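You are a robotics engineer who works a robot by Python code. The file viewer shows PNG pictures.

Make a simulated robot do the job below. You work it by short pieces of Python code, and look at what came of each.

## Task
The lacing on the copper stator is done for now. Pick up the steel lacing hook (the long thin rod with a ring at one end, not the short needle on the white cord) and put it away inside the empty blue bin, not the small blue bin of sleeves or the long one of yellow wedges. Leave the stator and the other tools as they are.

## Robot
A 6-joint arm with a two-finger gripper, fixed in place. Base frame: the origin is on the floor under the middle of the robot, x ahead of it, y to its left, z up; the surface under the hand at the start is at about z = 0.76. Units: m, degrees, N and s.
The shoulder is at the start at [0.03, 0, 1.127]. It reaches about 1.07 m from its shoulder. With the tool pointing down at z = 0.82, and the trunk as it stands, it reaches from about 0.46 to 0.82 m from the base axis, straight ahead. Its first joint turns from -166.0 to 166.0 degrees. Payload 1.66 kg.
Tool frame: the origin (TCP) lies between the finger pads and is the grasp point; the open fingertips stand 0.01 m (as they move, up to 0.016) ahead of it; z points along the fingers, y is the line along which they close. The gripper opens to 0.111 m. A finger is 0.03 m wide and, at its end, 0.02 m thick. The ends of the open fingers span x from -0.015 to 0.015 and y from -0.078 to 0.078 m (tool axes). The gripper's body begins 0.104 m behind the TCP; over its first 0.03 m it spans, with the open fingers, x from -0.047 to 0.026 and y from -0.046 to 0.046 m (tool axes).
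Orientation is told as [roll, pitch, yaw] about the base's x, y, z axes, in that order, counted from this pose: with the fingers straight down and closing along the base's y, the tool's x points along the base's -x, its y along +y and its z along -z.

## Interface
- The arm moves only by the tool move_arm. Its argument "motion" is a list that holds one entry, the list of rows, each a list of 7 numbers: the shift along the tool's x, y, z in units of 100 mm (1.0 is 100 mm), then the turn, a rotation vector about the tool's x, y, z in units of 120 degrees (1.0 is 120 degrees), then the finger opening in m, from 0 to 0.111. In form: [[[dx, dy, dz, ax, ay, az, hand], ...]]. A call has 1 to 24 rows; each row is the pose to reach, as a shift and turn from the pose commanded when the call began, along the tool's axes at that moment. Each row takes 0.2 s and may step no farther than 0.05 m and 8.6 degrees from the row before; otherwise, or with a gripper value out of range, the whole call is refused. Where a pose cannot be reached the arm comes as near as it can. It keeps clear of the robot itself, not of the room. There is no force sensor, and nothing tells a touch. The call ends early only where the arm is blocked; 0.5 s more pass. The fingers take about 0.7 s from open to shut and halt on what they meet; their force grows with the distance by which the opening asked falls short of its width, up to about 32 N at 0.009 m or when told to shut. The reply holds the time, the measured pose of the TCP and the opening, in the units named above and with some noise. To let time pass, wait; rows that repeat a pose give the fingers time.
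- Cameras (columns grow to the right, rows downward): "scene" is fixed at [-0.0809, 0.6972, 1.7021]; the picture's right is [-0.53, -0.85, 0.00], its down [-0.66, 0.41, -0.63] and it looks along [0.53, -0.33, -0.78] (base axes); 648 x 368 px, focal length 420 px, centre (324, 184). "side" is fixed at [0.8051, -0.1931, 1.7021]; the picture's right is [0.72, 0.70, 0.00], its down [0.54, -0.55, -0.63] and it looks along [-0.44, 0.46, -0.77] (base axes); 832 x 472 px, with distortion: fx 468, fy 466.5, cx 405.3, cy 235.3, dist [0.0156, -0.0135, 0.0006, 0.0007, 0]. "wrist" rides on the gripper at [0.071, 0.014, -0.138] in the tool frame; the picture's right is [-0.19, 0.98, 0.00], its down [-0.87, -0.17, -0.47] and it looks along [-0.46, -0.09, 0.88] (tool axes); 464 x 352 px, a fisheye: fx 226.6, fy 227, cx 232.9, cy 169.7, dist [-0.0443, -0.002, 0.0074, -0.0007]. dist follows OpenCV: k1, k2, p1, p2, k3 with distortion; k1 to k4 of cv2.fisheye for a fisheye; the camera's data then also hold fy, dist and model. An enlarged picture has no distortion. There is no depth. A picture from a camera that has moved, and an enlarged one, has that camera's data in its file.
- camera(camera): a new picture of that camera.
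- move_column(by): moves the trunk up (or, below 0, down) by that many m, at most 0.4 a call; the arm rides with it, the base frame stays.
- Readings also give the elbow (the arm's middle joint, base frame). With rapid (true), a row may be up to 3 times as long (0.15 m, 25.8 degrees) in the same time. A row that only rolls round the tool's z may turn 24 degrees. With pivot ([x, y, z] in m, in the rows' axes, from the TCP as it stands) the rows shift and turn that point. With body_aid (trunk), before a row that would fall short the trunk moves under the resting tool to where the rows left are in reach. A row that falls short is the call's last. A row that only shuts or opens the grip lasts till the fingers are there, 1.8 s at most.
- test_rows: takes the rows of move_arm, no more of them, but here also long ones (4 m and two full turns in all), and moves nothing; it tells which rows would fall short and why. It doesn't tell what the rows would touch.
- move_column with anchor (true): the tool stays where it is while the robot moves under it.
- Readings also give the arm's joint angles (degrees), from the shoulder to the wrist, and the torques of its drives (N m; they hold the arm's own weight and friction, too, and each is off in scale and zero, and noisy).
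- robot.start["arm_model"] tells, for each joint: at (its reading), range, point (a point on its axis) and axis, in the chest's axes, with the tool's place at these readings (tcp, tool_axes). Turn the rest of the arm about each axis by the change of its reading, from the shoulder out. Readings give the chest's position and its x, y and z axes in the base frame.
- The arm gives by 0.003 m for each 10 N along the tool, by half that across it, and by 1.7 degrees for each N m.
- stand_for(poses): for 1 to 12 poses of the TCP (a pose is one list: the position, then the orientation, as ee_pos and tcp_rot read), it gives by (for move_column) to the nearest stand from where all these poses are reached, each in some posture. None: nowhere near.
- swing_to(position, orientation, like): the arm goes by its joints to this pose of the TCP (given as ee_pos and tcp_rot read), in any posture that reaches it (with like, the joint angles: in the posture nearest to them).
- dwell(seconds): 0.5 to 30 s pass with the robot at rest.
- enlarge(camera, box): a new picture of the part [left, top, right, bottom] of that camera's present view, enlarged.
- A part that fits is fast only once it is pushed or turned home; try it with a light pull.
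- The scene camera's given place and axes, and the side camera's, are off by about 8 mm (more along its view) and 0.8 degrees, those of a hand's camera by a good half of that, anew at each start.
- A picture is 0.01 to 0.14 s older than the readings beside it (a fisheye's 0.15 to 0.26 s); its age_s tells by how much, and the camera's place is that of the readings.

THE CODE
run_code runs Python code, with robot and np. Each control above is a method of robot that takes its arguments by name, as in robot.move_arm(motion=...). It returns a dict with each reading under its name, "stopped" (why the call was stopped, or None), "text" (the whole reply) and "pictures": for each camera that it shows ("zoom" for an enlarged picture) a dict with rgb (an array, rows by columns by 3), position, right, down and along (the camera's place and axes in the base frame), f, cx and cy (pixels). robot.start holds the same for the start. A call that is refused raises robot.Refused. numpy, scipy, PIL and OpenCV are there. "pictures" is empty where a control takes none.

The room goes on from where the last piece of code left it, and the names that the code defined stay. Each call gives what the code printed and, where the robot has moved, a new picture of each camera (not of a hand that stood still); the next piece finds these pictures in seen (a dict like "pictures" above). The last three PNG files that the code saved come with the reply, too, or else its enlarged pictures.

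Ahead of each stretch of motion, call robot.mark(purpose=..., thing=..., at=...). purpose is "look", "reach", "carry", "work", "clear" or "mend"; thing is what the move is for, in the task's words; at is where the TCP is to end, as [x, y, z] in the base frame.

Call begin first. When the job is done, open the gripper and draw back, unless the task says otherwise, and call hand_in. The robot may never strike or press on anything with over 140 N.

Request:
begin()

```text
The code runs in /workdir/runs/start0.
clock: 0.0
ee_pos: [0.5016, -0.0086, 1.0852]
tcp_rot: [-0.1, 0.0, 0.1]
opening: 0.1106
joint angles: [1.0, 10.1, 0.0, 117.9, 0.0, 90.0, -1.1]
joint torques: [-0.58, -17.11, 0.06, -9.79, 0.07, 0.04, -0.06]
elbow: [0.0951, -0.0007, 1.4946]
trunk travel left (down, up): [-0.125, 0.465]
chest position: [0.0, -0.0006, 1.1273]
chest axes: [[1.0, 0.0004, 0.0], [-0.0004, 1.0, 0.0], [0.0, 0.0, 1.0]]
at 0 s; pictures: scene, wrist, side
```

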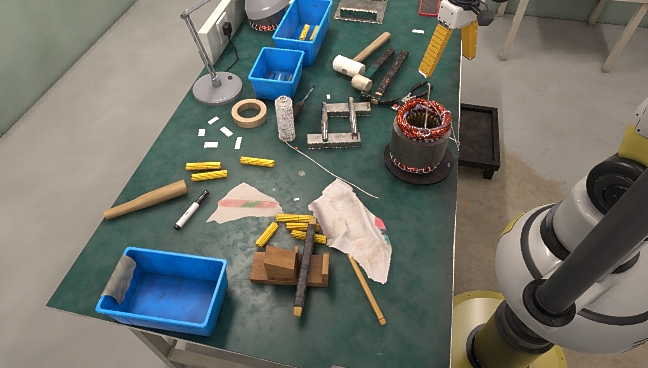

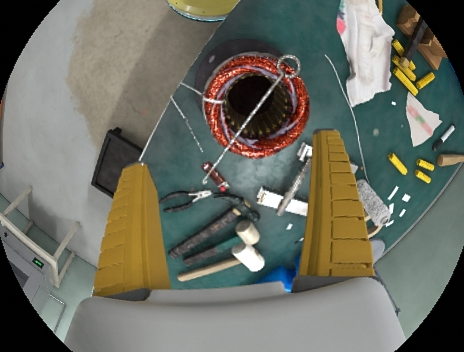

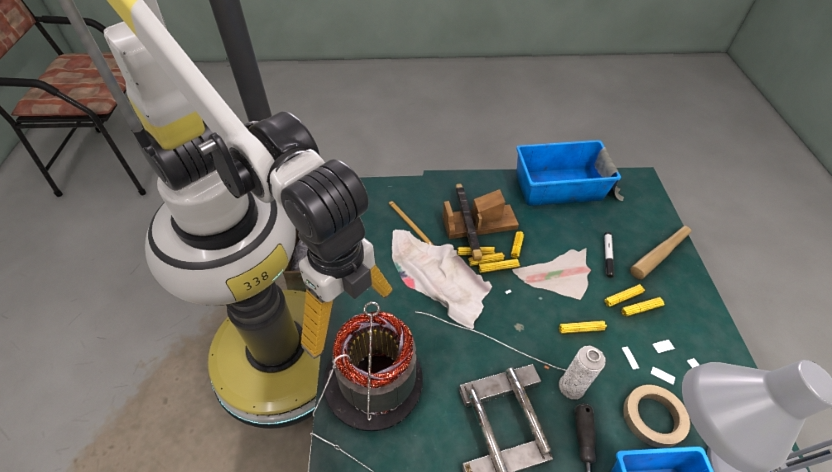

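```python
from PIL import Image
import cv2, json
print(robot.start.keys())
print(robot.start['arm_model'])
for k,p in robot.start['pictures'].items():
    print(k,{a:b for a,b in p.items() if a!='rgb'})
z1=robot.enlarge(camera='side',box=[305,280,445,440])
z2=robot.enlarge(camera='scene',box=[375,70,475,195])
z3=robot.enlarge(camera='wrist',box=[170,35,330,205])
for i,z in enumerate([z1,z2,z3]):
    p=z['pictures']['zoom']; print({a:b for a,b in p.items() if a!='rgb'}, p['rgb'].shape)
    Image.fromarray(p['rgb']).save(f'z{i}.png')
```

```text
dict_keys(['stopped', 'text', 'clock', 'ee_pos', 'tcp_rot', 'opening', 'joint angles', 'joint torques', 'elbow', 'trunk travel left (down, up)', 'chest position', 'chest axes', 'pictures', 'arm_model'])
{'at': [1.05, 10.05, 0.0, 117.9, 0.0, 89.99, -1.07], 'range': [[-164.0, 164.0], [-52.0, 84.0], [0.0, 0.0], [28.0, 167.0], [-164.0, 164.0], [-115.0, 115.0], [-172.0, 172.0]], 'point': [[0.03, 0.0, -0.1675], [0.03, 0.0, 0.0], [0.0496, -0.0004, 0.1106], [0.0954, -0.0012, 0.3686], [0.4007, -0.0068, 0.2069], [0.5007, -0.0086, 0.2069], [0.5007, -0.0086, 0.1419]], 'axis': [[0.0, 0.0, -1.0], [0.0, 0.0, 0.0], [0.0, 0.0, 0.0], [0.0, 0.0, 0.0], [0.9998, -0.0182, 0.0], [0.0182, 0.9998, 0.0], [0.0002, 0.0, -1.0]], 'slides': [False, False, False, False, False, False, False], 'tcp': [0.5008, -0.0086, -0.0429], 'tool_axes': [[-1.0, -0.0005, -0.0002], [-0.0005, 1.0, 0.0], [0.0002, 0.0, -1.0]]}
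scene {'position': array([-0.0809,  0.6972,  1.7021]), 'right': array([-0.5297, -0.8482,  0.    ]), 'down': array([-0.6596,  0.412 , -0.6286]), 'along': array([ 0.5332, -0.333 , -0.7777]), 'f': 419.7, 'cx': 324.0, 'cy': 184.0, 'age_s': 0.037}
wrist {'position': array([0.4289, 0.0044, 1.2221]), 'right': array([1.907e-01, 9.817e-01, 2.000e-04]), 'down': array([ 0.8657, -0.1682,  0.4715]), 'along': array([ 0.4629, -0.0896, -0.8818]), 'f': 226.6, 'cx': 232.9, 'cy': 169.7, 'fy': 227.0, 'dist': array([-0.0443, -0.002 ,  0.0074, -0.0007]), 'model': 'fisheye', 'age_s': 0.191}
side {'position': array([ 0.8051, -0.1931,  1.7021]), 'right': array([0.7175, 0.6965, 0.    ]), 'down': array([ 0.5385, -0.5548, -0.6342]), 'along': array([-0.4418,  0.4551, -0.7732]), 'f': 468.0, 'cx': 405.3, 'cy': 235.3, 'fy': 466.5, 'dist': array([ 0.0156, -0.0135,  0.0006,  0.0007,  0.    ]), 'model': 'radial', 'age_s': 0.04}
{'position': array([ 0.8051, -0.1931,  1.7021]), 'right': array([0.7175, 0.6965, 0.    ]), 'down': array([ 0.5385, -0.5548, -0.6342]), 'along': array([-0.4418,  0.4551, -0.7732]), 'f': 1386.0, 'cx': 505.5, 'cy': -132.9, 'age_s': 0.04} (474, 832, 3)
{'position': array([-0.0809,  0.6972,  1.7021]), 'right': array([-0.5297, -0.8482,  0.    ]), 'down': array([-0.6596,  0.412 , -0.6286]), 'along': array([ 0.5332, -0.333 , -0.7777]), 'f': 1235.6, 'cx': 26.7, 'cy': 335.6, 'age_s': 0.037} (368, 648, 3)
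{'position': array([0.4289, 0.0044, 1.2221]), 'right': array([1.907e-01, 9.817e-01, 2.000e-04]), 'down': array([ 0.8657, -0.1682,  0.4715]), 'along': array([ 0.4629, -0.0896, -0.8818]), 'f': 501.8, 'cx': 178.8, 'cy': 378.9, 'age_s': 0.191} (464, 464, 3)
at 0 s; pictures: z0.png, z1.png, z2.png
```

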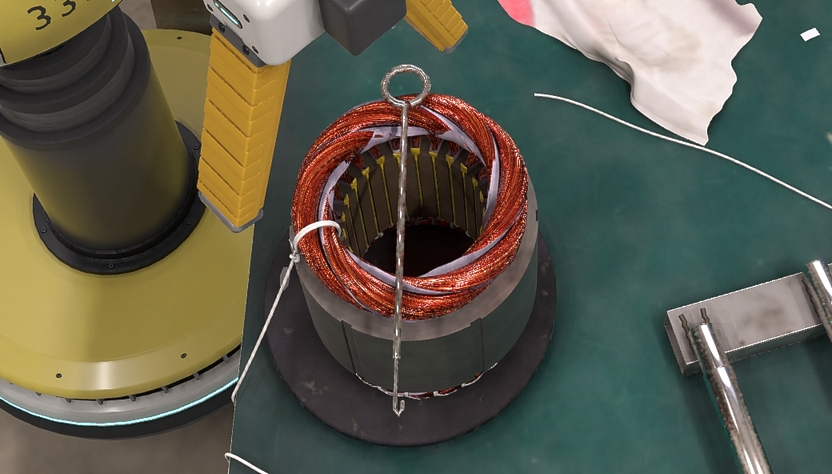

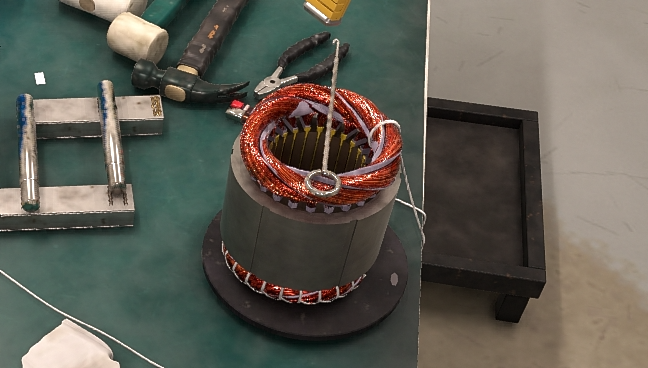

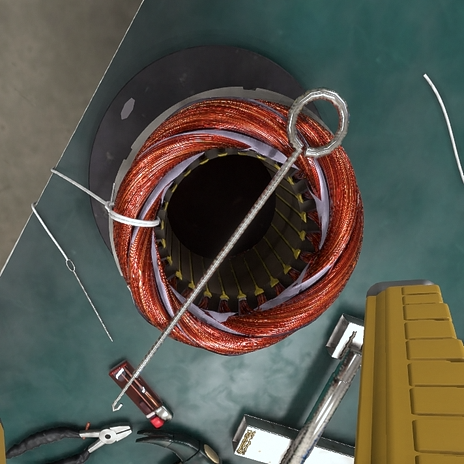

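```python
def ray(p,u,v):
    if p.get('model')=='fisheye':
        K=np.array([[p['f'],0,p['cx']],[0,p['fy'],p['cy']],[0,0,1]])
        x,y=cv2.fisheye.undistortPoints(np.array([[[u,v]]],float),K,np.array(p['dist'],float))[0,0]
    elif p.get('model')=='radial':
        K=np.array([[p['f'],0,p['cx']],[0,p['fy'],p['cy']],[0,0,1]])
        x,y=cv2.undistortPoints(np.array([[[u,v]]],float),K,np.array(p['dist'],float))[0,0]
    else:
        x=(u-p['cx'])/p['f']; y=(v-p['cy'])/p['f']
    d=np.array(p['along'])+x*np.array(p['right'])+y*np.array(p['down'])
    return np.array(p['position'],float), d/np.linalg.norm(d)
def tri(rs):
    A=np.zeros((3,3));b=np.zeros(3)
    for o,d in rs:
        M=np.eye(3)-np.outer(d,d);A+=M;b+=M@o
    X=np.linalg.solve(A,b)
    return X.round(4),[round(float(np.linalg.norm(np.cross(X-o,d))),4) for o,d in rs]
def onz(r,z):
    o,d=r; return (o+d*(z-o[2])/d[2]).round(4)
def proj(p,X):
    d=np.array(X)-p['position']; c=np.array([d@p['right'],d@p['down'],d@p['along']])
    if p.get('model')=='fisheye':
        K=np.array([[p['f'],0,p['cx']],[0,p['fy'],p['cy']],[0,0,1]])
        return cv2.fisheye.projectPoints(c.reshape(1,1,3),np.zeros(3),np.zeros(3),K,np.array(p['dist'],float))[0][0,0]
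    if p.get('model')=='radial':
        K=np.array([[p['f'],0,p['cx']],[0,p['fy'],p['cy']],[0,0,1]])
        return cv2.projectPoints(c.reshape(1,1,3),np.zeros(3),np.zeros(3),K,np.array(p['dist'],float))[0][0,0]
    return np.array([p['cx']+p['f']*c[0]/c[2],p['cy']+p['f']*c[1]/c[2]])
Zs,Zc,Zw=[z['pictures']['zoom'] for z in (z1,z2,z3)]
pts={'ring':[(406,85.5),(323,182),(318.5,123)],'tip':[(398,414),(336,40),(114,409)],'neck':[(405,105),(325,171),(300,150)],'cordend':[(535,95),None,(425,75)]}
for k,v in pts.items():
    rs=[ray(p,*q) for p,q in zip((Zs,Zc,Zw),v) if q]
    print(k,tri(rs))
    if len(rs)==3: print('   s+c',tri(rs[:2]),'s+w',tri([rs[0],rs[2]]),'c+w',tri(rs[1:]))
b1=robot.enlarge(camera='side',box=[500,125,640,220])['pictures']['zoom']
b2=robot.enlarge(camera='scene',box=[80,230,245,345])['pictures']['zoom']
Image.fromarray(b1['rgb']).save('b1.png');Image.fromarray(b2['rgb']).save('b2.png')
```

```text
ring (array([0.4478, 0.0723, 0.9513]), [0.0099, 0.0074, 0.0029])
   s+c (array([0.4479, 0.074 , 0.9524]), [0.0086, 0.0086]) s+w (array([0.4489, 0.0775, 0.9419]), [0.0058, 0.0058]) c+w (array([0.4448, 0.068 , 0.952 ]), [0.0024, 0.0024])
tip (array([ 0.5889, -0.0662,  0.9511]), [0.0097, 0.0065, 0.0042])
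   s+c (array([ 0.5908, -0.0652,  0.9533]), [0.0079, 0.0079]) s+w (array([ 0.5913, -0.0638,  0.9445]), [0.0062, 0.0062]) c+w (array([ 0.5801, -0.0653,  0.9592]), [0.0002, 0.0002])
neck (array([0.4575, 0.0623, 0.9518]), [0.0099, 0.0078, 0.0026])
   s+c (array([0.4575, 0.0639, 0.9527]), [0.0088, 0.0088]) s+w (array([0.4593, 0.0669, 0.9442]), [0.0057, 0.0057]) c+w (array([0.4545, 0.058 , 0.9526]), [0.0028, 0.0028])
cordend (array([0.4419, 0.208 , 0.757 ]), [0.0062, 0.0062])
at 0 s; pictures: b1.png, b2.png
```

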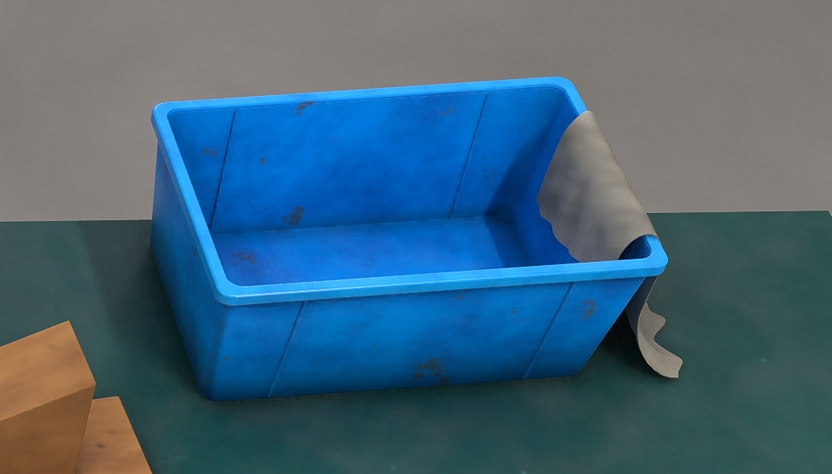

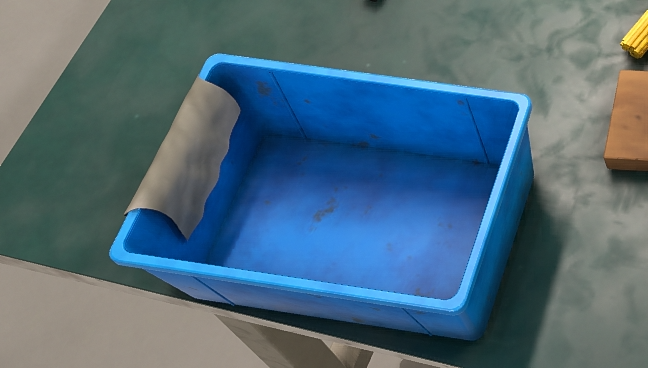

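```python
cs={'nr':[(661,258),(214,57)],'nl':[(224,296),(528,98)],'fl':[(157,105),(460,306)],'fr':[(567,79),(113,256)]}
C={}
for k,v in cs.items():
    X,e=tri([ray(b1,*v[0]),ray(b2,*v[1])]);C[k]=X;print(k,X,e)
print('centre',np.mean(list(C.values()),0))
print(np.linalg.norm(C['nr']-C['nl']),np.linalg.norm(C['fr']-C['fl']),np.linalg.norm(C['nr']-C['fr']),np.linalg.norm(C['nl']-C['fl']))
print('floor corners')
for q in [(265,135),(497,168),(215,262)]: print(onz(ray(b2,*q),0.764))
for q in [(212,235),(497,216)]: print(onz(ray(b1,*q),0.764))
S=robot.start['pictures']
for k in S: Image.fromarray(S[k]['rgb']).resize((S[k]['rgb'].shape[1]*2,S[k]['rgb'].shape[0]*2),Image.LANCZOS).save(k+'2.png')
```

```text
nr [0.5812 0.8222 0.8598] [0.0059, 0.0059]
nl [0.4322 0.644  0.8569] [0.0061, 0.0061]
fl [0.3186 0.742  0.8575] [0.0075, 0.0075]
fr [0.4709 0.9217 0.8558] [0.0073, 0.0073]
centre [0.450725 0.782475 0.8575  ]
0.2323029272308036 0.23556372810770335 0.1486012785947685 0.15003106345020684
floor corners
[0.5602 0.8181 0.764 ]
[0.4402 0.6778 0.764 ]
[0.4796 0.8789 0.764 ]
[0.3605 0.7804 0.764 ]
[0.4718 0.9113 0.764 ]
at 0 s; pictures: scene2.png, wrist2.png, side2.png
```

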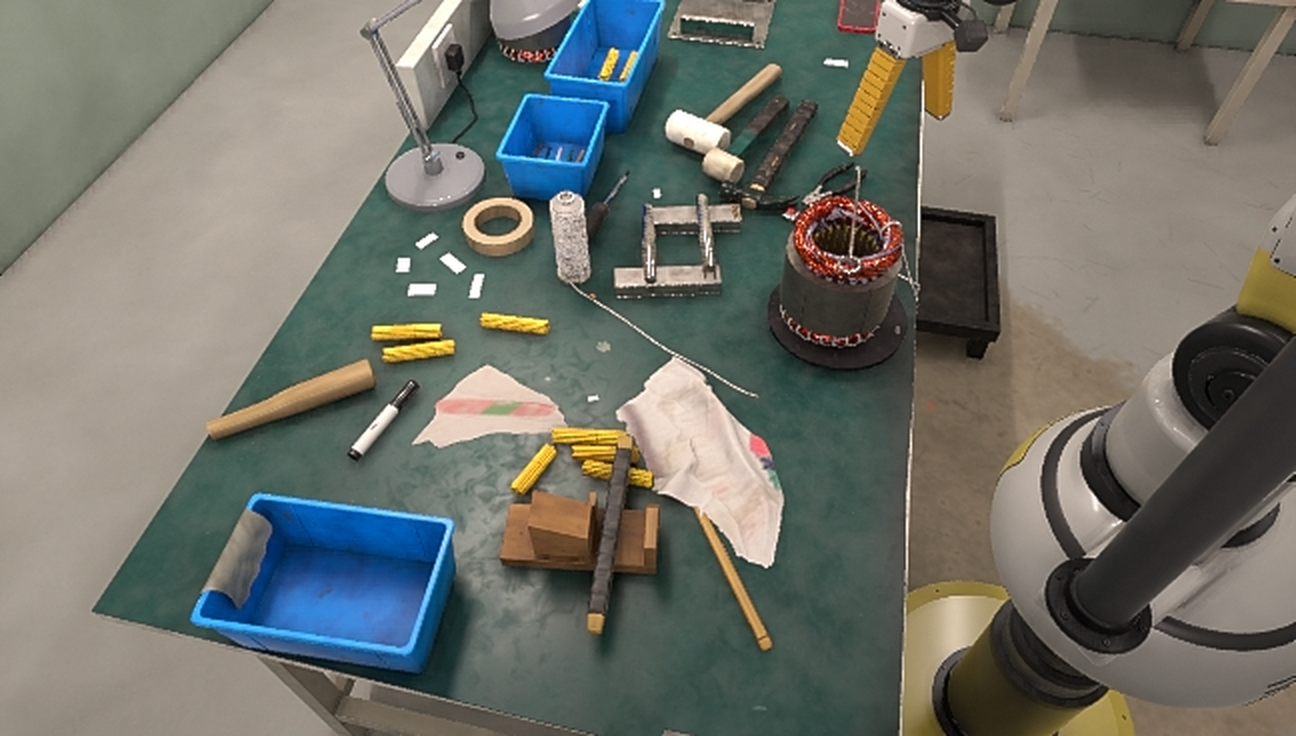

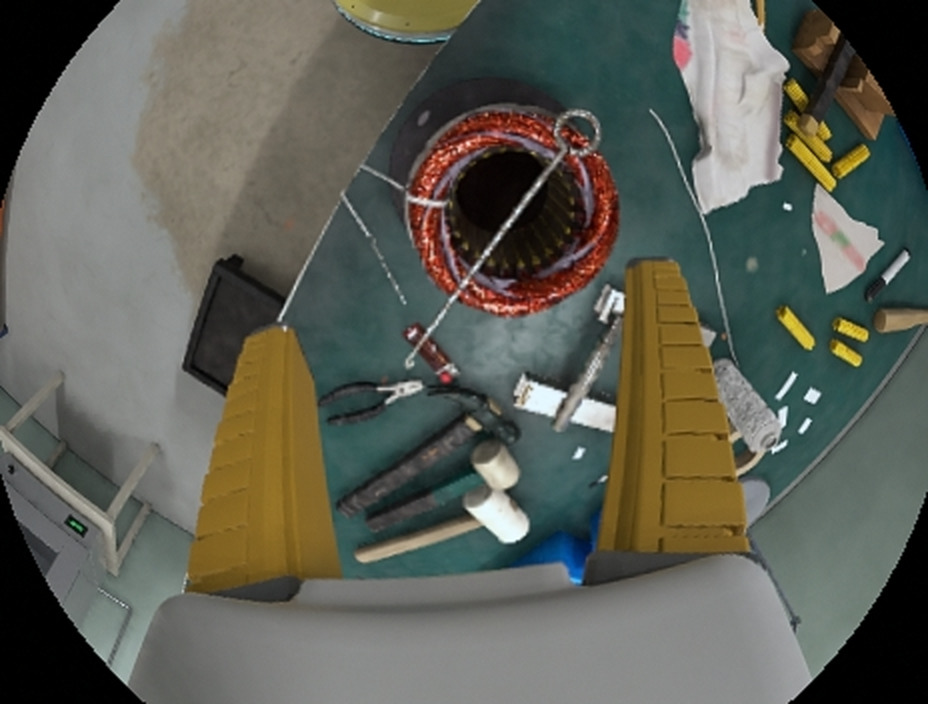

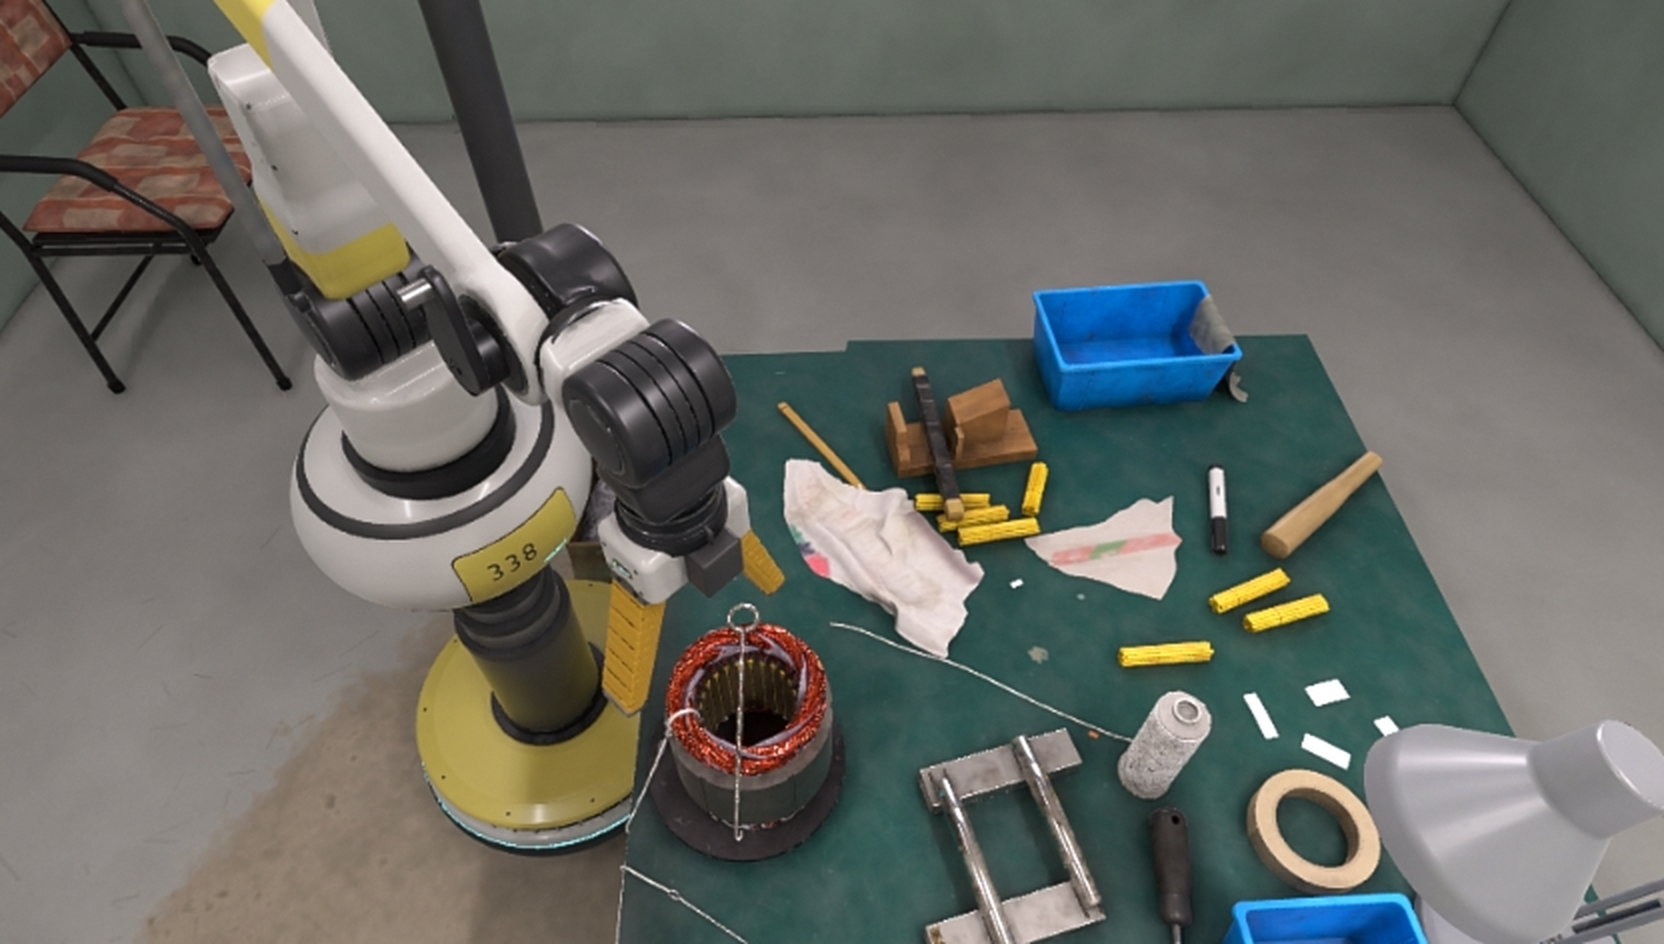

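```python
g1=robot.enlarge(camera='scene',box=[405,0,525,85])['pictures']['zoom']
g2=robot.enlarge(camera='side',box=[265,215,425,365])['pictures']['zoom']
Image.fromarray(g1['rgb']).save('g1.png');Image.fromarray(g2['rgb']).save('g2.png')
from scipy.spatial.transform import Rotation as Rot
R0=np.diag([-1.,1,-1])
def R_from_rpy(rpy): return Rot.from_euler('xyz',rpy,degrees=True).as_matrix()@R0
def rpy_from_R(R): return Rot.from_matrix(R@R0.T).as_euler('xyz',degrees=True)
for pit in (0,-10,-15,-20,-25,-30):
    for yaw in (25,50,75):
        u=np.array([np.cos(np.radians(yaw)),np.sin(np.radians(yaw)),0])
        p=np.array([0.4507,0.7825,0.78])-0.02*u
        try:
            r=robot.stand_for(poses=[list(p)+[0,pit,yaw]])
            print(pit,yaw,r['text'][:200])
        except Exception as e: print(pit,yaw,e)
print(R_from_rpy([0,-20,50]))
```

```text
0 25 by: None
0 50 by: None
0 75 by: None
-10 25 by: None
-10 50 by: None
-10 75 by: None
-15 25 by: None
-15 50 by: None
-15 75 by: None
-20 25 by: None
-20 50 by: None
-20 75 by: None
-25 25 by: None
-25 50 by: -0.1
-25 75 by: -0.1
-30 25 by: -0.1
-30 50 by: -0.1
-30 75 by: -0.1
[[-0.60402277 -0.76604444  0.21984631]
 [-0.71984631  0.64278761  0.26200263]
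 [-0.34202014  0.         -0.93969262]]
at 0 s; pictures: scene, wrist, side, g1.png, g2.png
```

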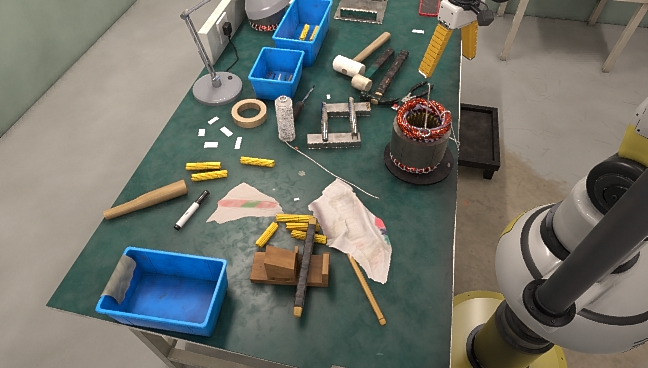

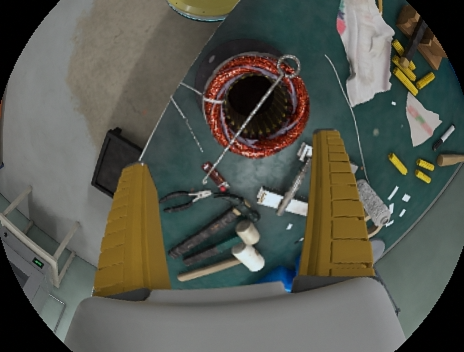

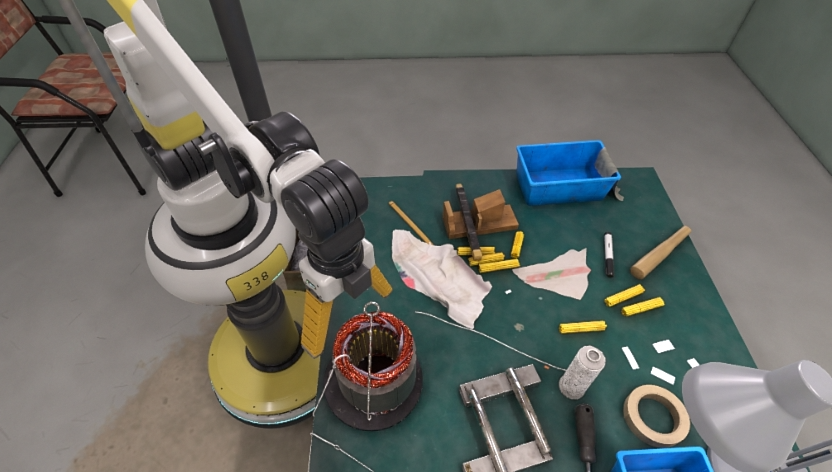

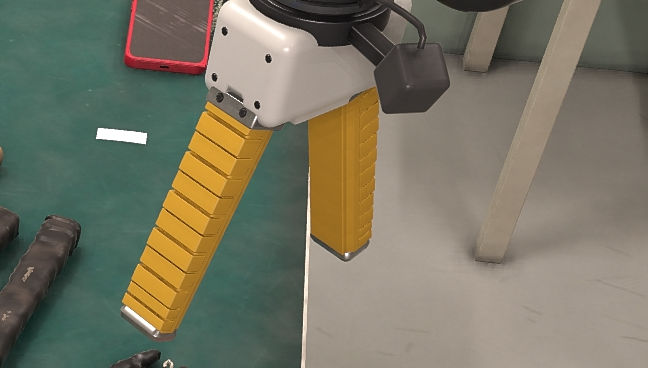

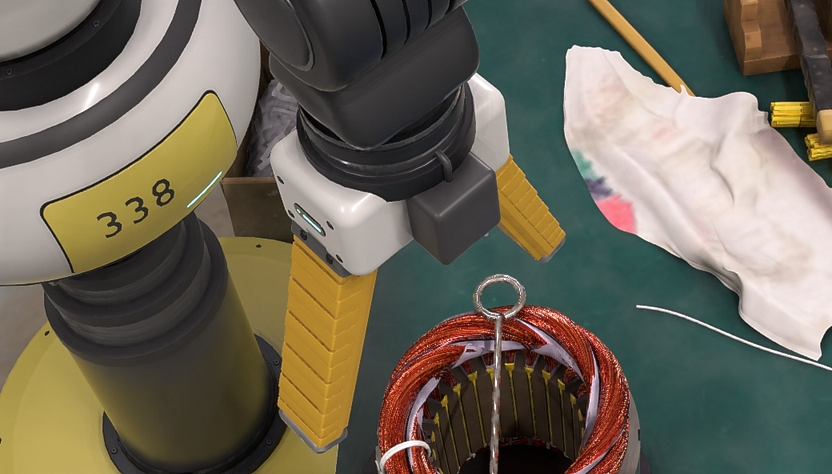

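```python
def zoom(cam,box,name,scale=1):
    p=robot.enlarge(camera=cam,box=box)['pictures']['zoom']
    im=Image.fromarray(p['rgb'])
    if scale!=1: im=im.resize((int(im.width*scale),int(im.height*scale)),Image.LANCZOS)
    im.save(name+'.png'); return p
c1=zoom('scene',[90,240,170,335],'c1',2)
c2=zoom('scene',[160,245,240,340],'c2',2)
c3=zoom('side',[335,295,415,425],'c3',2)
for c in (c1,c2,c3): print(c['f'],c['cx'],c['cy'],c['rgb'].shape)
```

```text
1625.8 1075.5 -216.9 (368, 648, 3)
1625.8 804.3 -236.3 (368, 648, 3)
1705.7 526.3 -218.3 (474, 832, 3)
at 0 s; pictures: c1.png, c2.png, c3.png
```

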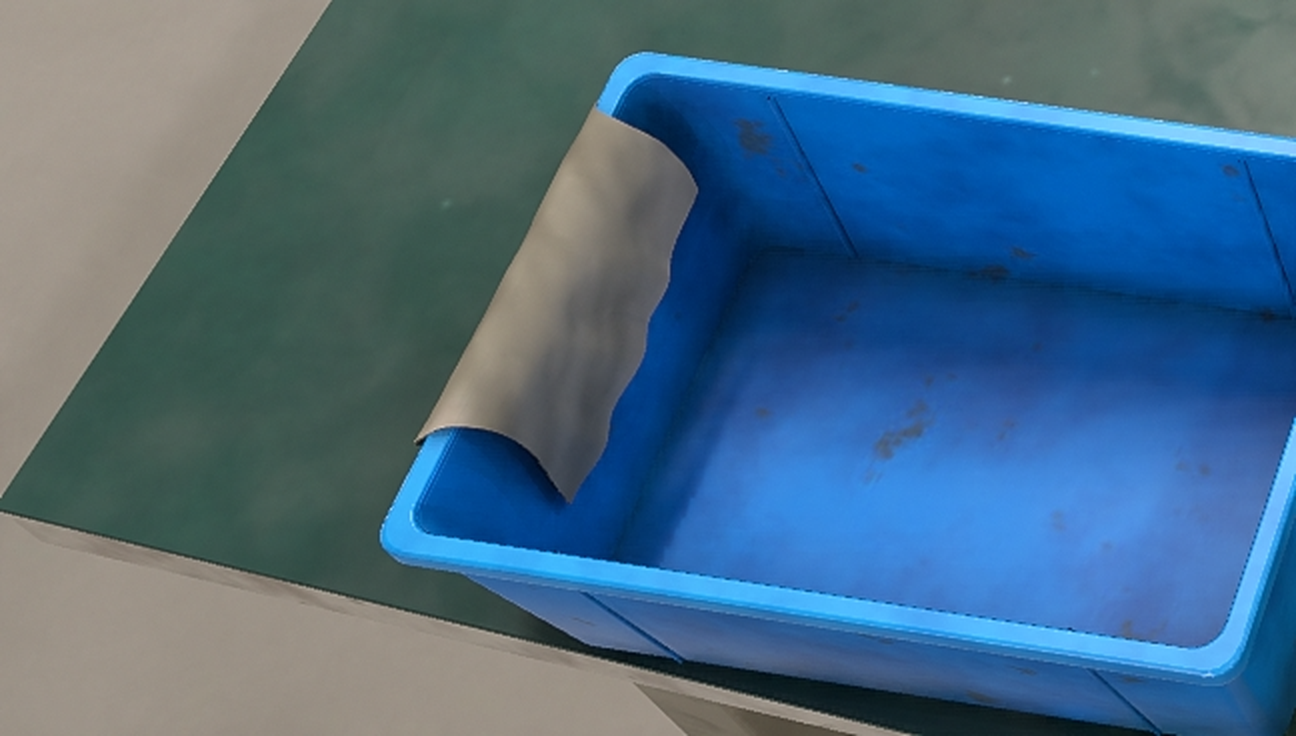

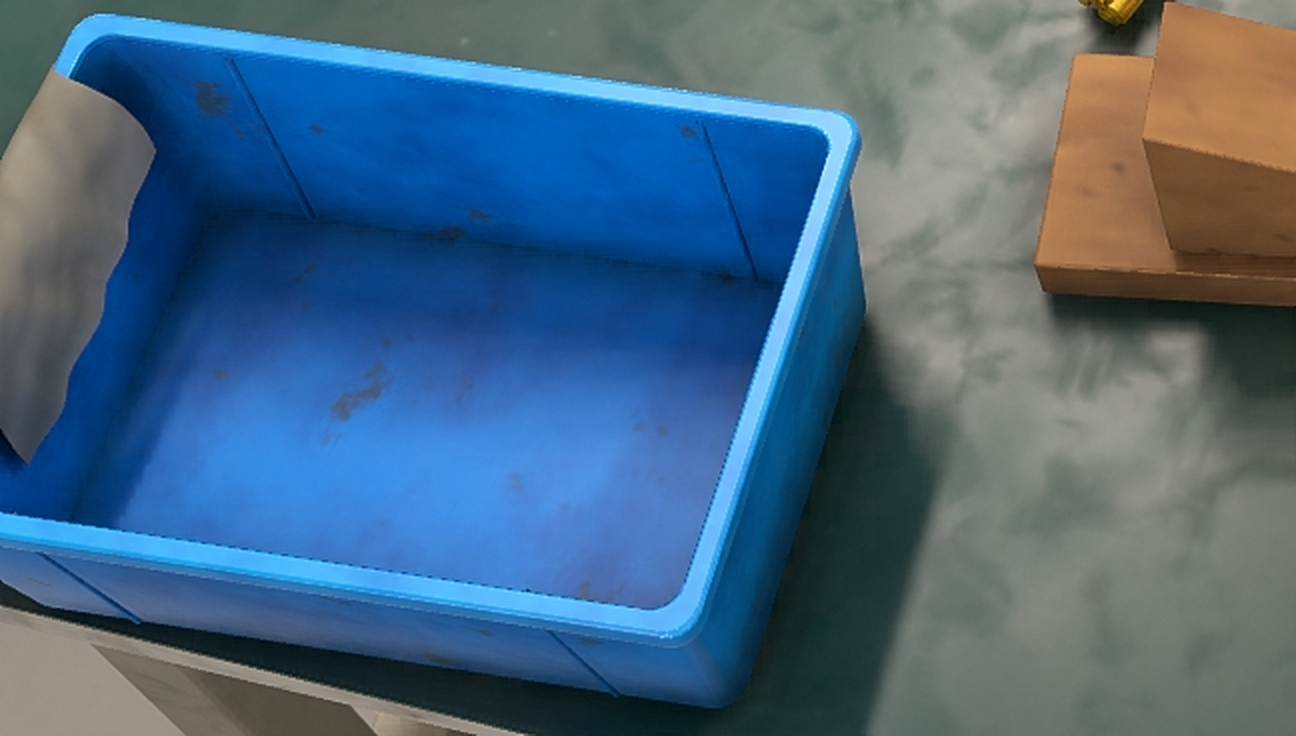

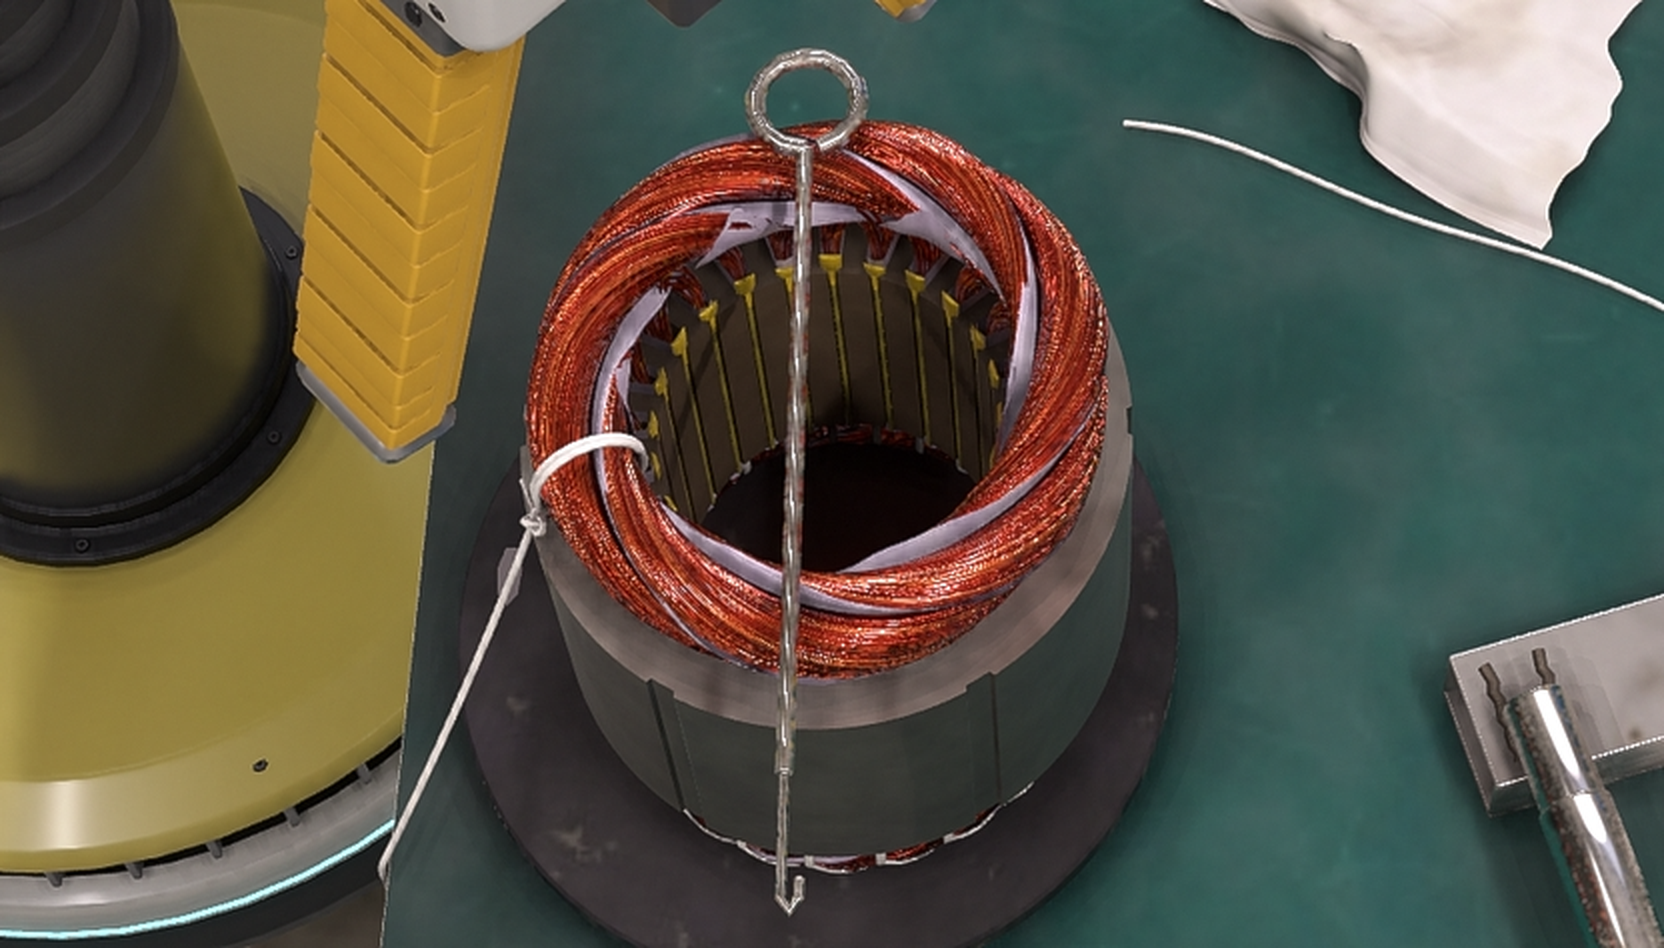

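```python
from scipy.optimize import least_squares
def h(u,v,s=2): return ((u+0.5)/s-0.5,(v+0.5)/s-0.5)
obs=[]  # (point name, camera name, picture, uv)
def add(n,cam,p,uv): obs.append((n,cam,p,uv))
for k,v in pts.items():
    for cam,p,q in zip(('side','scene','wrist'),(Zs,Zc,Zw),v):
        if q: add(k,cam,p,q)
base={'t_paper':[(1016,583),(593,398),(787,207)],'t_stain':[(1038,654),(604,346),(752,265)],
 't_p1':[(1327,692),(422,290),(813,396)],'t_p2':[(1261,716),(476,286),(787,386)],'t_p3':[(1325,750),(452,263),None],
 't_corner':[(1306,335),(92,610),None],'spool':[(1187,710),(567,197),(770,441)]}
for k,v in base.items():
    for cam,q in zip(('side','scene','wrist'),v):
        if q: add(k,cam,S[cam],h(*q))
add('cordend','scene',S['scene'],h(756,396))
for k,v in cs.items():
    add(k,'side',b1,v[0]);add(k,'scene',b2,v[1])
def corr(p,c,cam):
    q=dict(p)
    if cam=='wrist':
        Rc=np.c_[p['right'],p['down'],p['along']]
        q['position']=np.array(p['position'])+Rc@c[:3]
        Rm=Rot.from_rotvec(Rc@c[3:]).as_matrix()
    else:
        q['position']=np.array(p['position'])+c[:3]; Rm=Rot.from_rotvec(c[3:]).as_matrix()
    for a in ('right','down','along'): q[a]=Rm@np.array(p[a])
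    return q
cams=['side','scene','wrist']
def BA(obs,known={},verbose=True):
    names=sorted({o[0] for o in obs})
    X0=np.array([tri([ray(o[2],*o[3]) for o in obs if o[0]==n])[0] if n not in known else known[n][0] for n in names])
    def res(x):
        c={cam:x[6*i:6*i+6] for i,cam in enumerate(cams)}; zt=x[18]; X=x[19:].reshape(-1,3); r=[]
        for n,cam,p,uv in obs:
            q=corr(p,c[cam],cam); sig=0.7 if p['f']<480 else 1.3
            r+=list((proj(q,X[names.index(n)])-uv)/sig)
        for cam in cams:
            s=0.55 if cam=='wrist' else 1
            r+=list(c[cam][:3]/(0.006*s))+list(c[cam][3:]/(np.radians(0.55)*s))
        r.append((zt-0.76)/0.005)
        for i,n in enumerate(names):
            if n.startswith('t_'): r.append((X[i,2]-zt)/0.001)
            if n in known: r+=list((X[i]-known[n][0])/known[n][1])
        zs=[X[names.index(k),2] for k in cs]; r+=list((np.array(zs)-np.mean(zs))/0.001)
        return np.array(r)
    s=least_squares(res,np.r_[np.zeros(18),0.76,X0.ravel()],loss='soft_l1',x_scale=0.01)
    x=s.x; c={cam:x[6*i:6*i+6] for i,cam in enumerate(cams)}; X=dict(zip(names,x[19:].reshape(-1,3)))
    cov=np.linalg.inv(s.jac.T@s.jac); sd=np.sqrt(np.diag(cov))[19:].reshape(-1,3)
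    if verbose:
        for cam in cams: print(cam,c[cam][:3].round(4),np.degrees(c[cam][3:]).round(2))
        print('table',x[18].round(4),'rms',np.sqrt(np.mean(s.fun**2)).round(2))
        for i,n in enumerate(names): print(n,X[n].round(4),sd[i].round(4))
    return c,X,x[18]
cc,X,zt=BA(obs)
q=corr(c2,cc['scene'],'scene')
for uv in [(315,218),(756,281),(205,205),(75,520),(140,360)]: print(uv,onz(ray(q,*h(*uv)),zt+0.003))
q=corr(b1,cc['side'],'side')
for uv in [(451,217),(211,232),(497,215)]: print(uv,onz(ray(q,*uv),zt+0.003))
```

```text
side [-0.0006 -0.0057  0.0048] [-0.32  0.05  0.  ]
scene [ 0.0092  0.0008 -0.003 ] [ 0.52  0.26 -0.16]
wrist [ 0.0008 -0.0013 -0.0009] [ 0.02  0.51 -0.25]
table 0.7588 rms 0.46
cordend [0.4394 0.2043 0.7595] [0.0039 0.0041 0.0047]
fl [0.3181 0.7445 0.8526] [0.0054 0.0054 0.0041]
fr [0.4711 0.9238 0.852 ] [0.006  0.0067 0.0042]
neck [0.4562 0.0645 0.9421] [0.0035 0.0034 0.0036]
nl [0.4314 0.6463 0.8515] [0.005  0.0051 0.004 ]
nr [0.5814 0.8254 0.8534] [0.0056 0.0062 0.0041]
ring [0.446  0.0746 0.9417] [0.0035 0.0034 0.0036]
spool [0.7891 0.2997 0.9092] [0.0044 0.0046 0.0038]
t_corner [0.6064 1.0456 0.7587] [0.0068 0.0081 0.0042]
t_p1 [0.8839 0.5183 0.7588] [0.0055 0.0059 0.0041]
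t_p2 [0.8459 0.4436 0.7587] [0.0052 0.0054 0.0041]
t_p3 [0.9118 0.4546 0.7588] [0.0054 0.0057 0.0041]
t_paper [0.5592 0.3976 0.7589] [0.0044 0.0046 0.0041]
t_stain [0.6326 0.3379 0.759 ] [0.0044 0.0045 0.0041]
tip [ 0.5903 -0.0666  0.9395] [0.0036 0.0037 0.0037]
(315, 218) [0.5445 0.7993 0.7618]
(756, 281) [0.4499 0.6898 0.7618]
(205, 205) [0.5675 0.8273 0.7618]
(75, 520) [0.4866 0.8913 0.7618]
(140, 360) [0.5266 0.8601 0.7618]
(451, 217) [0.4508 0.882  0.7618]
(211, 232) [0.3561 0.7731 0.7618]
(497, 215) [0.4694 0.9023 0.7618]
at 0 s; pictures: none, as the robot has not moved
```

```python
def row(p0,Rr0,p,R,hand):
    return list(Rr0.T@(np.array(p)-p0)/0.1)+list(Rot.from_matrix(Rr0.T@R).as_rotvec(degrees=True)/120)+[float(hand)]
pc=np.array([0.5010,-0.0088,1.0847]); Rc=R_from_rpy([0,0,0])
# stator winding outline
qw=corr(Zw,cc['wrist'],'wrist'); qs=corr(c3,cc['side'],'side')
def fitc(P):
    P=np.array(P)[:,:2]; A=np.c_[2*P,np.ones(len(P))]; s=np.linalg.lstsq(A,(P**2).sum(1),rcond=None)[0]; return s[:2].round(4),np.sqrt(s[2]+s[0]**2+s[1]**2).round(4)
print('outer',fitc([onz(ray(qw,*u),0.927) for u in [(230,97),(113,220),(363,220),(240,355),(150,135),(330,315),(145,320)]]))
print('inner',fitc([onz(ray(qs,*h(*u)),0.927) for u in [(620,380),(1015,340),(830,570),(820,228),(680,510),(980,490)]]))
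u=X['tip']-X['ring']; L=np.linalg.norm(u); u/=L; print('len',L,'heading',np.degrees(np.arctan2(u[1],u[0])))
print('rod points',[(s,(X['ring']+s*u).round(4)) for s in (0.06,0.07,0.08)])
# cloth
qc=corr(c1,cc['scene'],'scene'); qb=corr(b1,cc['side'],'side')
Bc=np.array([0.4503,0.786,0]); a=np.radians(49.3); bu=np.array([np.cos(a),np.sin(a),0]); bv=np.array([-np.sin(a),np.cos(a),0])
def inb(P): P=np.array(P); return np.array([(P-Bc)@bu,(P-Bc)@bv,P[2]]).round(4)
P,e=tri([ray(qc,*h(571,503)),ray(qb,539,203)]); print('cloth low corner',inb(P),e)
for uv in [(455,428),(612,116),(415,520),(640,80),(1225,640),(1285,440),(800,588),(950,115)]: print(uv,inb(onz(ray(qc,*h(*uv)),0.8525)))
for z in (0.78,0.89):
  for pit in (-20,-23,-26,-29,-32,-35):
    R=R_from_rpy([0,pit,75]); p=np.array([0.4503,0.786,z])-0.022*np.array([np.cos(np.radians(75)),np.sin(np.radians(75)),0])
    mid=np.array([0.52,0.45,1.0])
    r=robot.test_rows(motion=[[row(pc,Rc,mid,R_from_rpy([0,-20,30]),0.02),row(pc,Rc,p,R,0.02)]])
    print(z,pit,r['text'][:330].replace('\n',' | '))
```

```text
outer (array([0.5002, 0.0286]), np.float64(0.0737))
inner (array([0.5012, 0.0269]), np.float64(0.0471))
len 0.2019903869336736 heading -44.37544900082045
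rod points [(0.06, array([0.4889, 0.0327, 0.9411])), (0.07, array([0.496 , 0.0257, 0.941 ])), (0.08, array([0.5031, 0.0187, 0.9408]))]
cloth low corner [0.1077 0.0371 0.7926] [0.0002, 0.0002]
(455, 428) [0.1148 0.0414 0.8525]
(612, 116) [ 0.1145 -0.0565  0.8525]
(415, 520) [0.1132 0.0676 0.8525]
(640, 80) [ 0.1116 -0.069   0.8525]
(1225, 640) [-0.1146  0.0671  0.8525]
(1285, 440) [-0.1129  0.0112  0.8525]
(800, 588) [0.0023 0.0703 0.8525]
(950, 115) [ 0.0161 -0.0713  0.8525]
0.78 -20 would fall short: row 2 (row 2: joint 2 at its end (1 is at the shoulder); short by 0.005 m and 1.0 degrees; the last pose is in reach with the trunk moved by -0.05 m; with body_aid the robot looks for a place from which the rows are in reach)
0.78 -23 every row is in reach
0.78 -26 every row is in reach
0.78 -29 every row is in reach
0.78 -32 every row is in reach
0.78 -35 every row is in reach
0.89 -20 every row is in reach
0.89 -23 every row is in reach
0.89 -26 every row is in reach
0.89 -29 every row is in reach
0.89 -32 every row is in reach
0.89 -35 every row is in reach
at 0 s; pictures: scene, wrist, side
```

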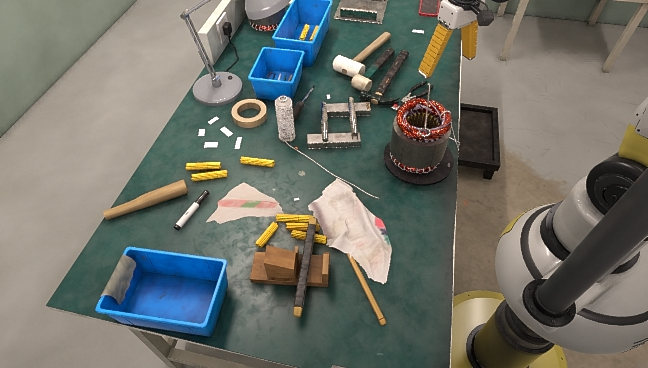

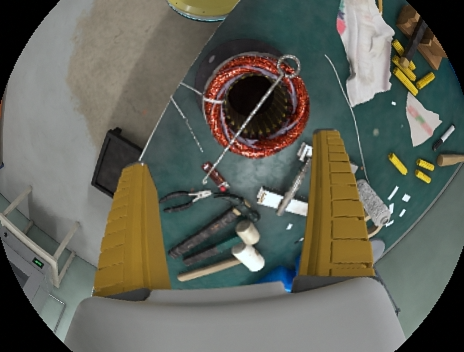

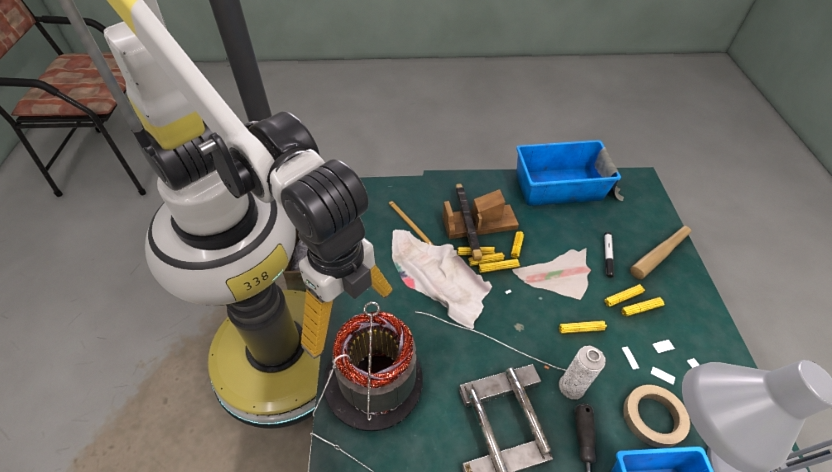

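```python
from scipy.spatial.transform import Slerp
def ease(t): return t*t*(3-2*t)
def check(rows):
    prev=np.zeros(6); m=[0,0]
    for r in rows:
        r=np.array(r[:6]); m[0]=max(m[0],np.linalg.norm(r[:3]-prev[:3])*0.1)
        m[1]=max(m[1],np.degrees((Rot.from_rotvec(prev[3:]*120,degrees=True).inv()*Rot.from_rotvec(r[3:]*120,degrees=True)).magnitude())); prev=r
    return np.round(m,3)
def go(poses,**kw):
    global pc,Rc,last
    rows=[row(pc,Rc,p,R,hd) for p,R,hd in poses]
    print('max step',check(rows),len(rows))
    last=robot.move_arm(motion=[rows],**kw)
    pc,Rc=np.array(poses[-1][0],float),poses[-1][1]
    print(last['text']); print('aim',pc.round(4),rpy_from_R(Rc).round(1))
    return last
Rg=R_from_rpy([0,-16,-44.4]); G=X['ring']+0.072*u
pg=G-0.005*Rg[:,2]; pre=pg-0.045*Rg[:,2]
sl=Slerp([0,1],Rot.from_matrix([Rc,Rg])); N=9; poses=[]
for i in range(1,N+1):
    t=ease(i/N); t2=1-(1-t)**1.5
    p=pc+(pre-pc)*np.array([t2,t2,t])
    poses.append((p,sl(t).as_matrix(),0.111+(0.026-0.111)*min(1,i/7)))
print(robot.test_rows(motion=[[row(pc,Rc,*q) for q in poses]+[row(pc,Rc,pg,Rg,0.026)]])['text'])
robot.mark(purpose='reach',thing='steel lacing hook',at=[float(v) for v in pg])
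r=go(poses)
```

```text
every row is in reach
max step [0.018 7.811] 9
clock: 2.2
ee_pos: [0.4887, 0.0344, 0.9896]
tcp_rot: [-0.2, -16.3, -44.3]
opening: 0.0261
joint angles: [-11.6, 14.1, 0.0, 139.3, -13.6, 81.0, 57.1]
joint torques: [-0.46, -16.41, -0.15, -7.89, -0.32, -0.11, -0.06]
elbow: [0.1161, 0.0175, 1.4908]
joints allow a turn about the tool's z of: [110.0, -230.0]
trunk travel left (down, up): [-0.125, 0.465]
chest position: [0.0002, -0.0004, 1.1273]
chest axes: [[1.0, 0.0, -0.0002], [0.0, 1.0, -0.0002], [0.0002, 0.0002, 1.0]]
aim [0.4876 0.0339 0.989 ] [  0.  -16.  -44.4]
at 2 s; pictures: scene, wrist, side
```

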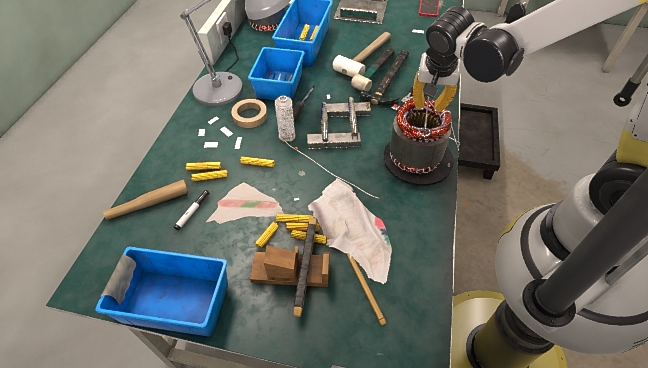

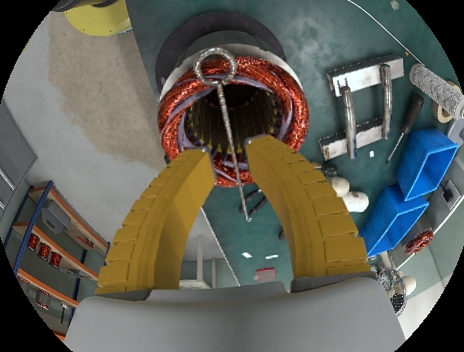

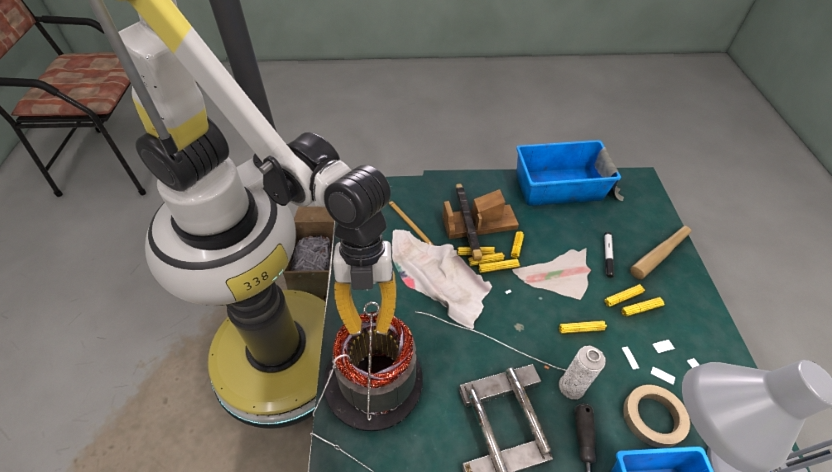

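```python
d1=zoom('wrist',[140,40,320,230],'d1',2)
d2=zoom('side',[325,275,415,425],'d2',2)
d3=zoom('scene',[395,70,465,140],'d3',2)
W1=seen['wrist']
```

```text
at 2 s; pictures: d1.png, d2.png, d3.png
```

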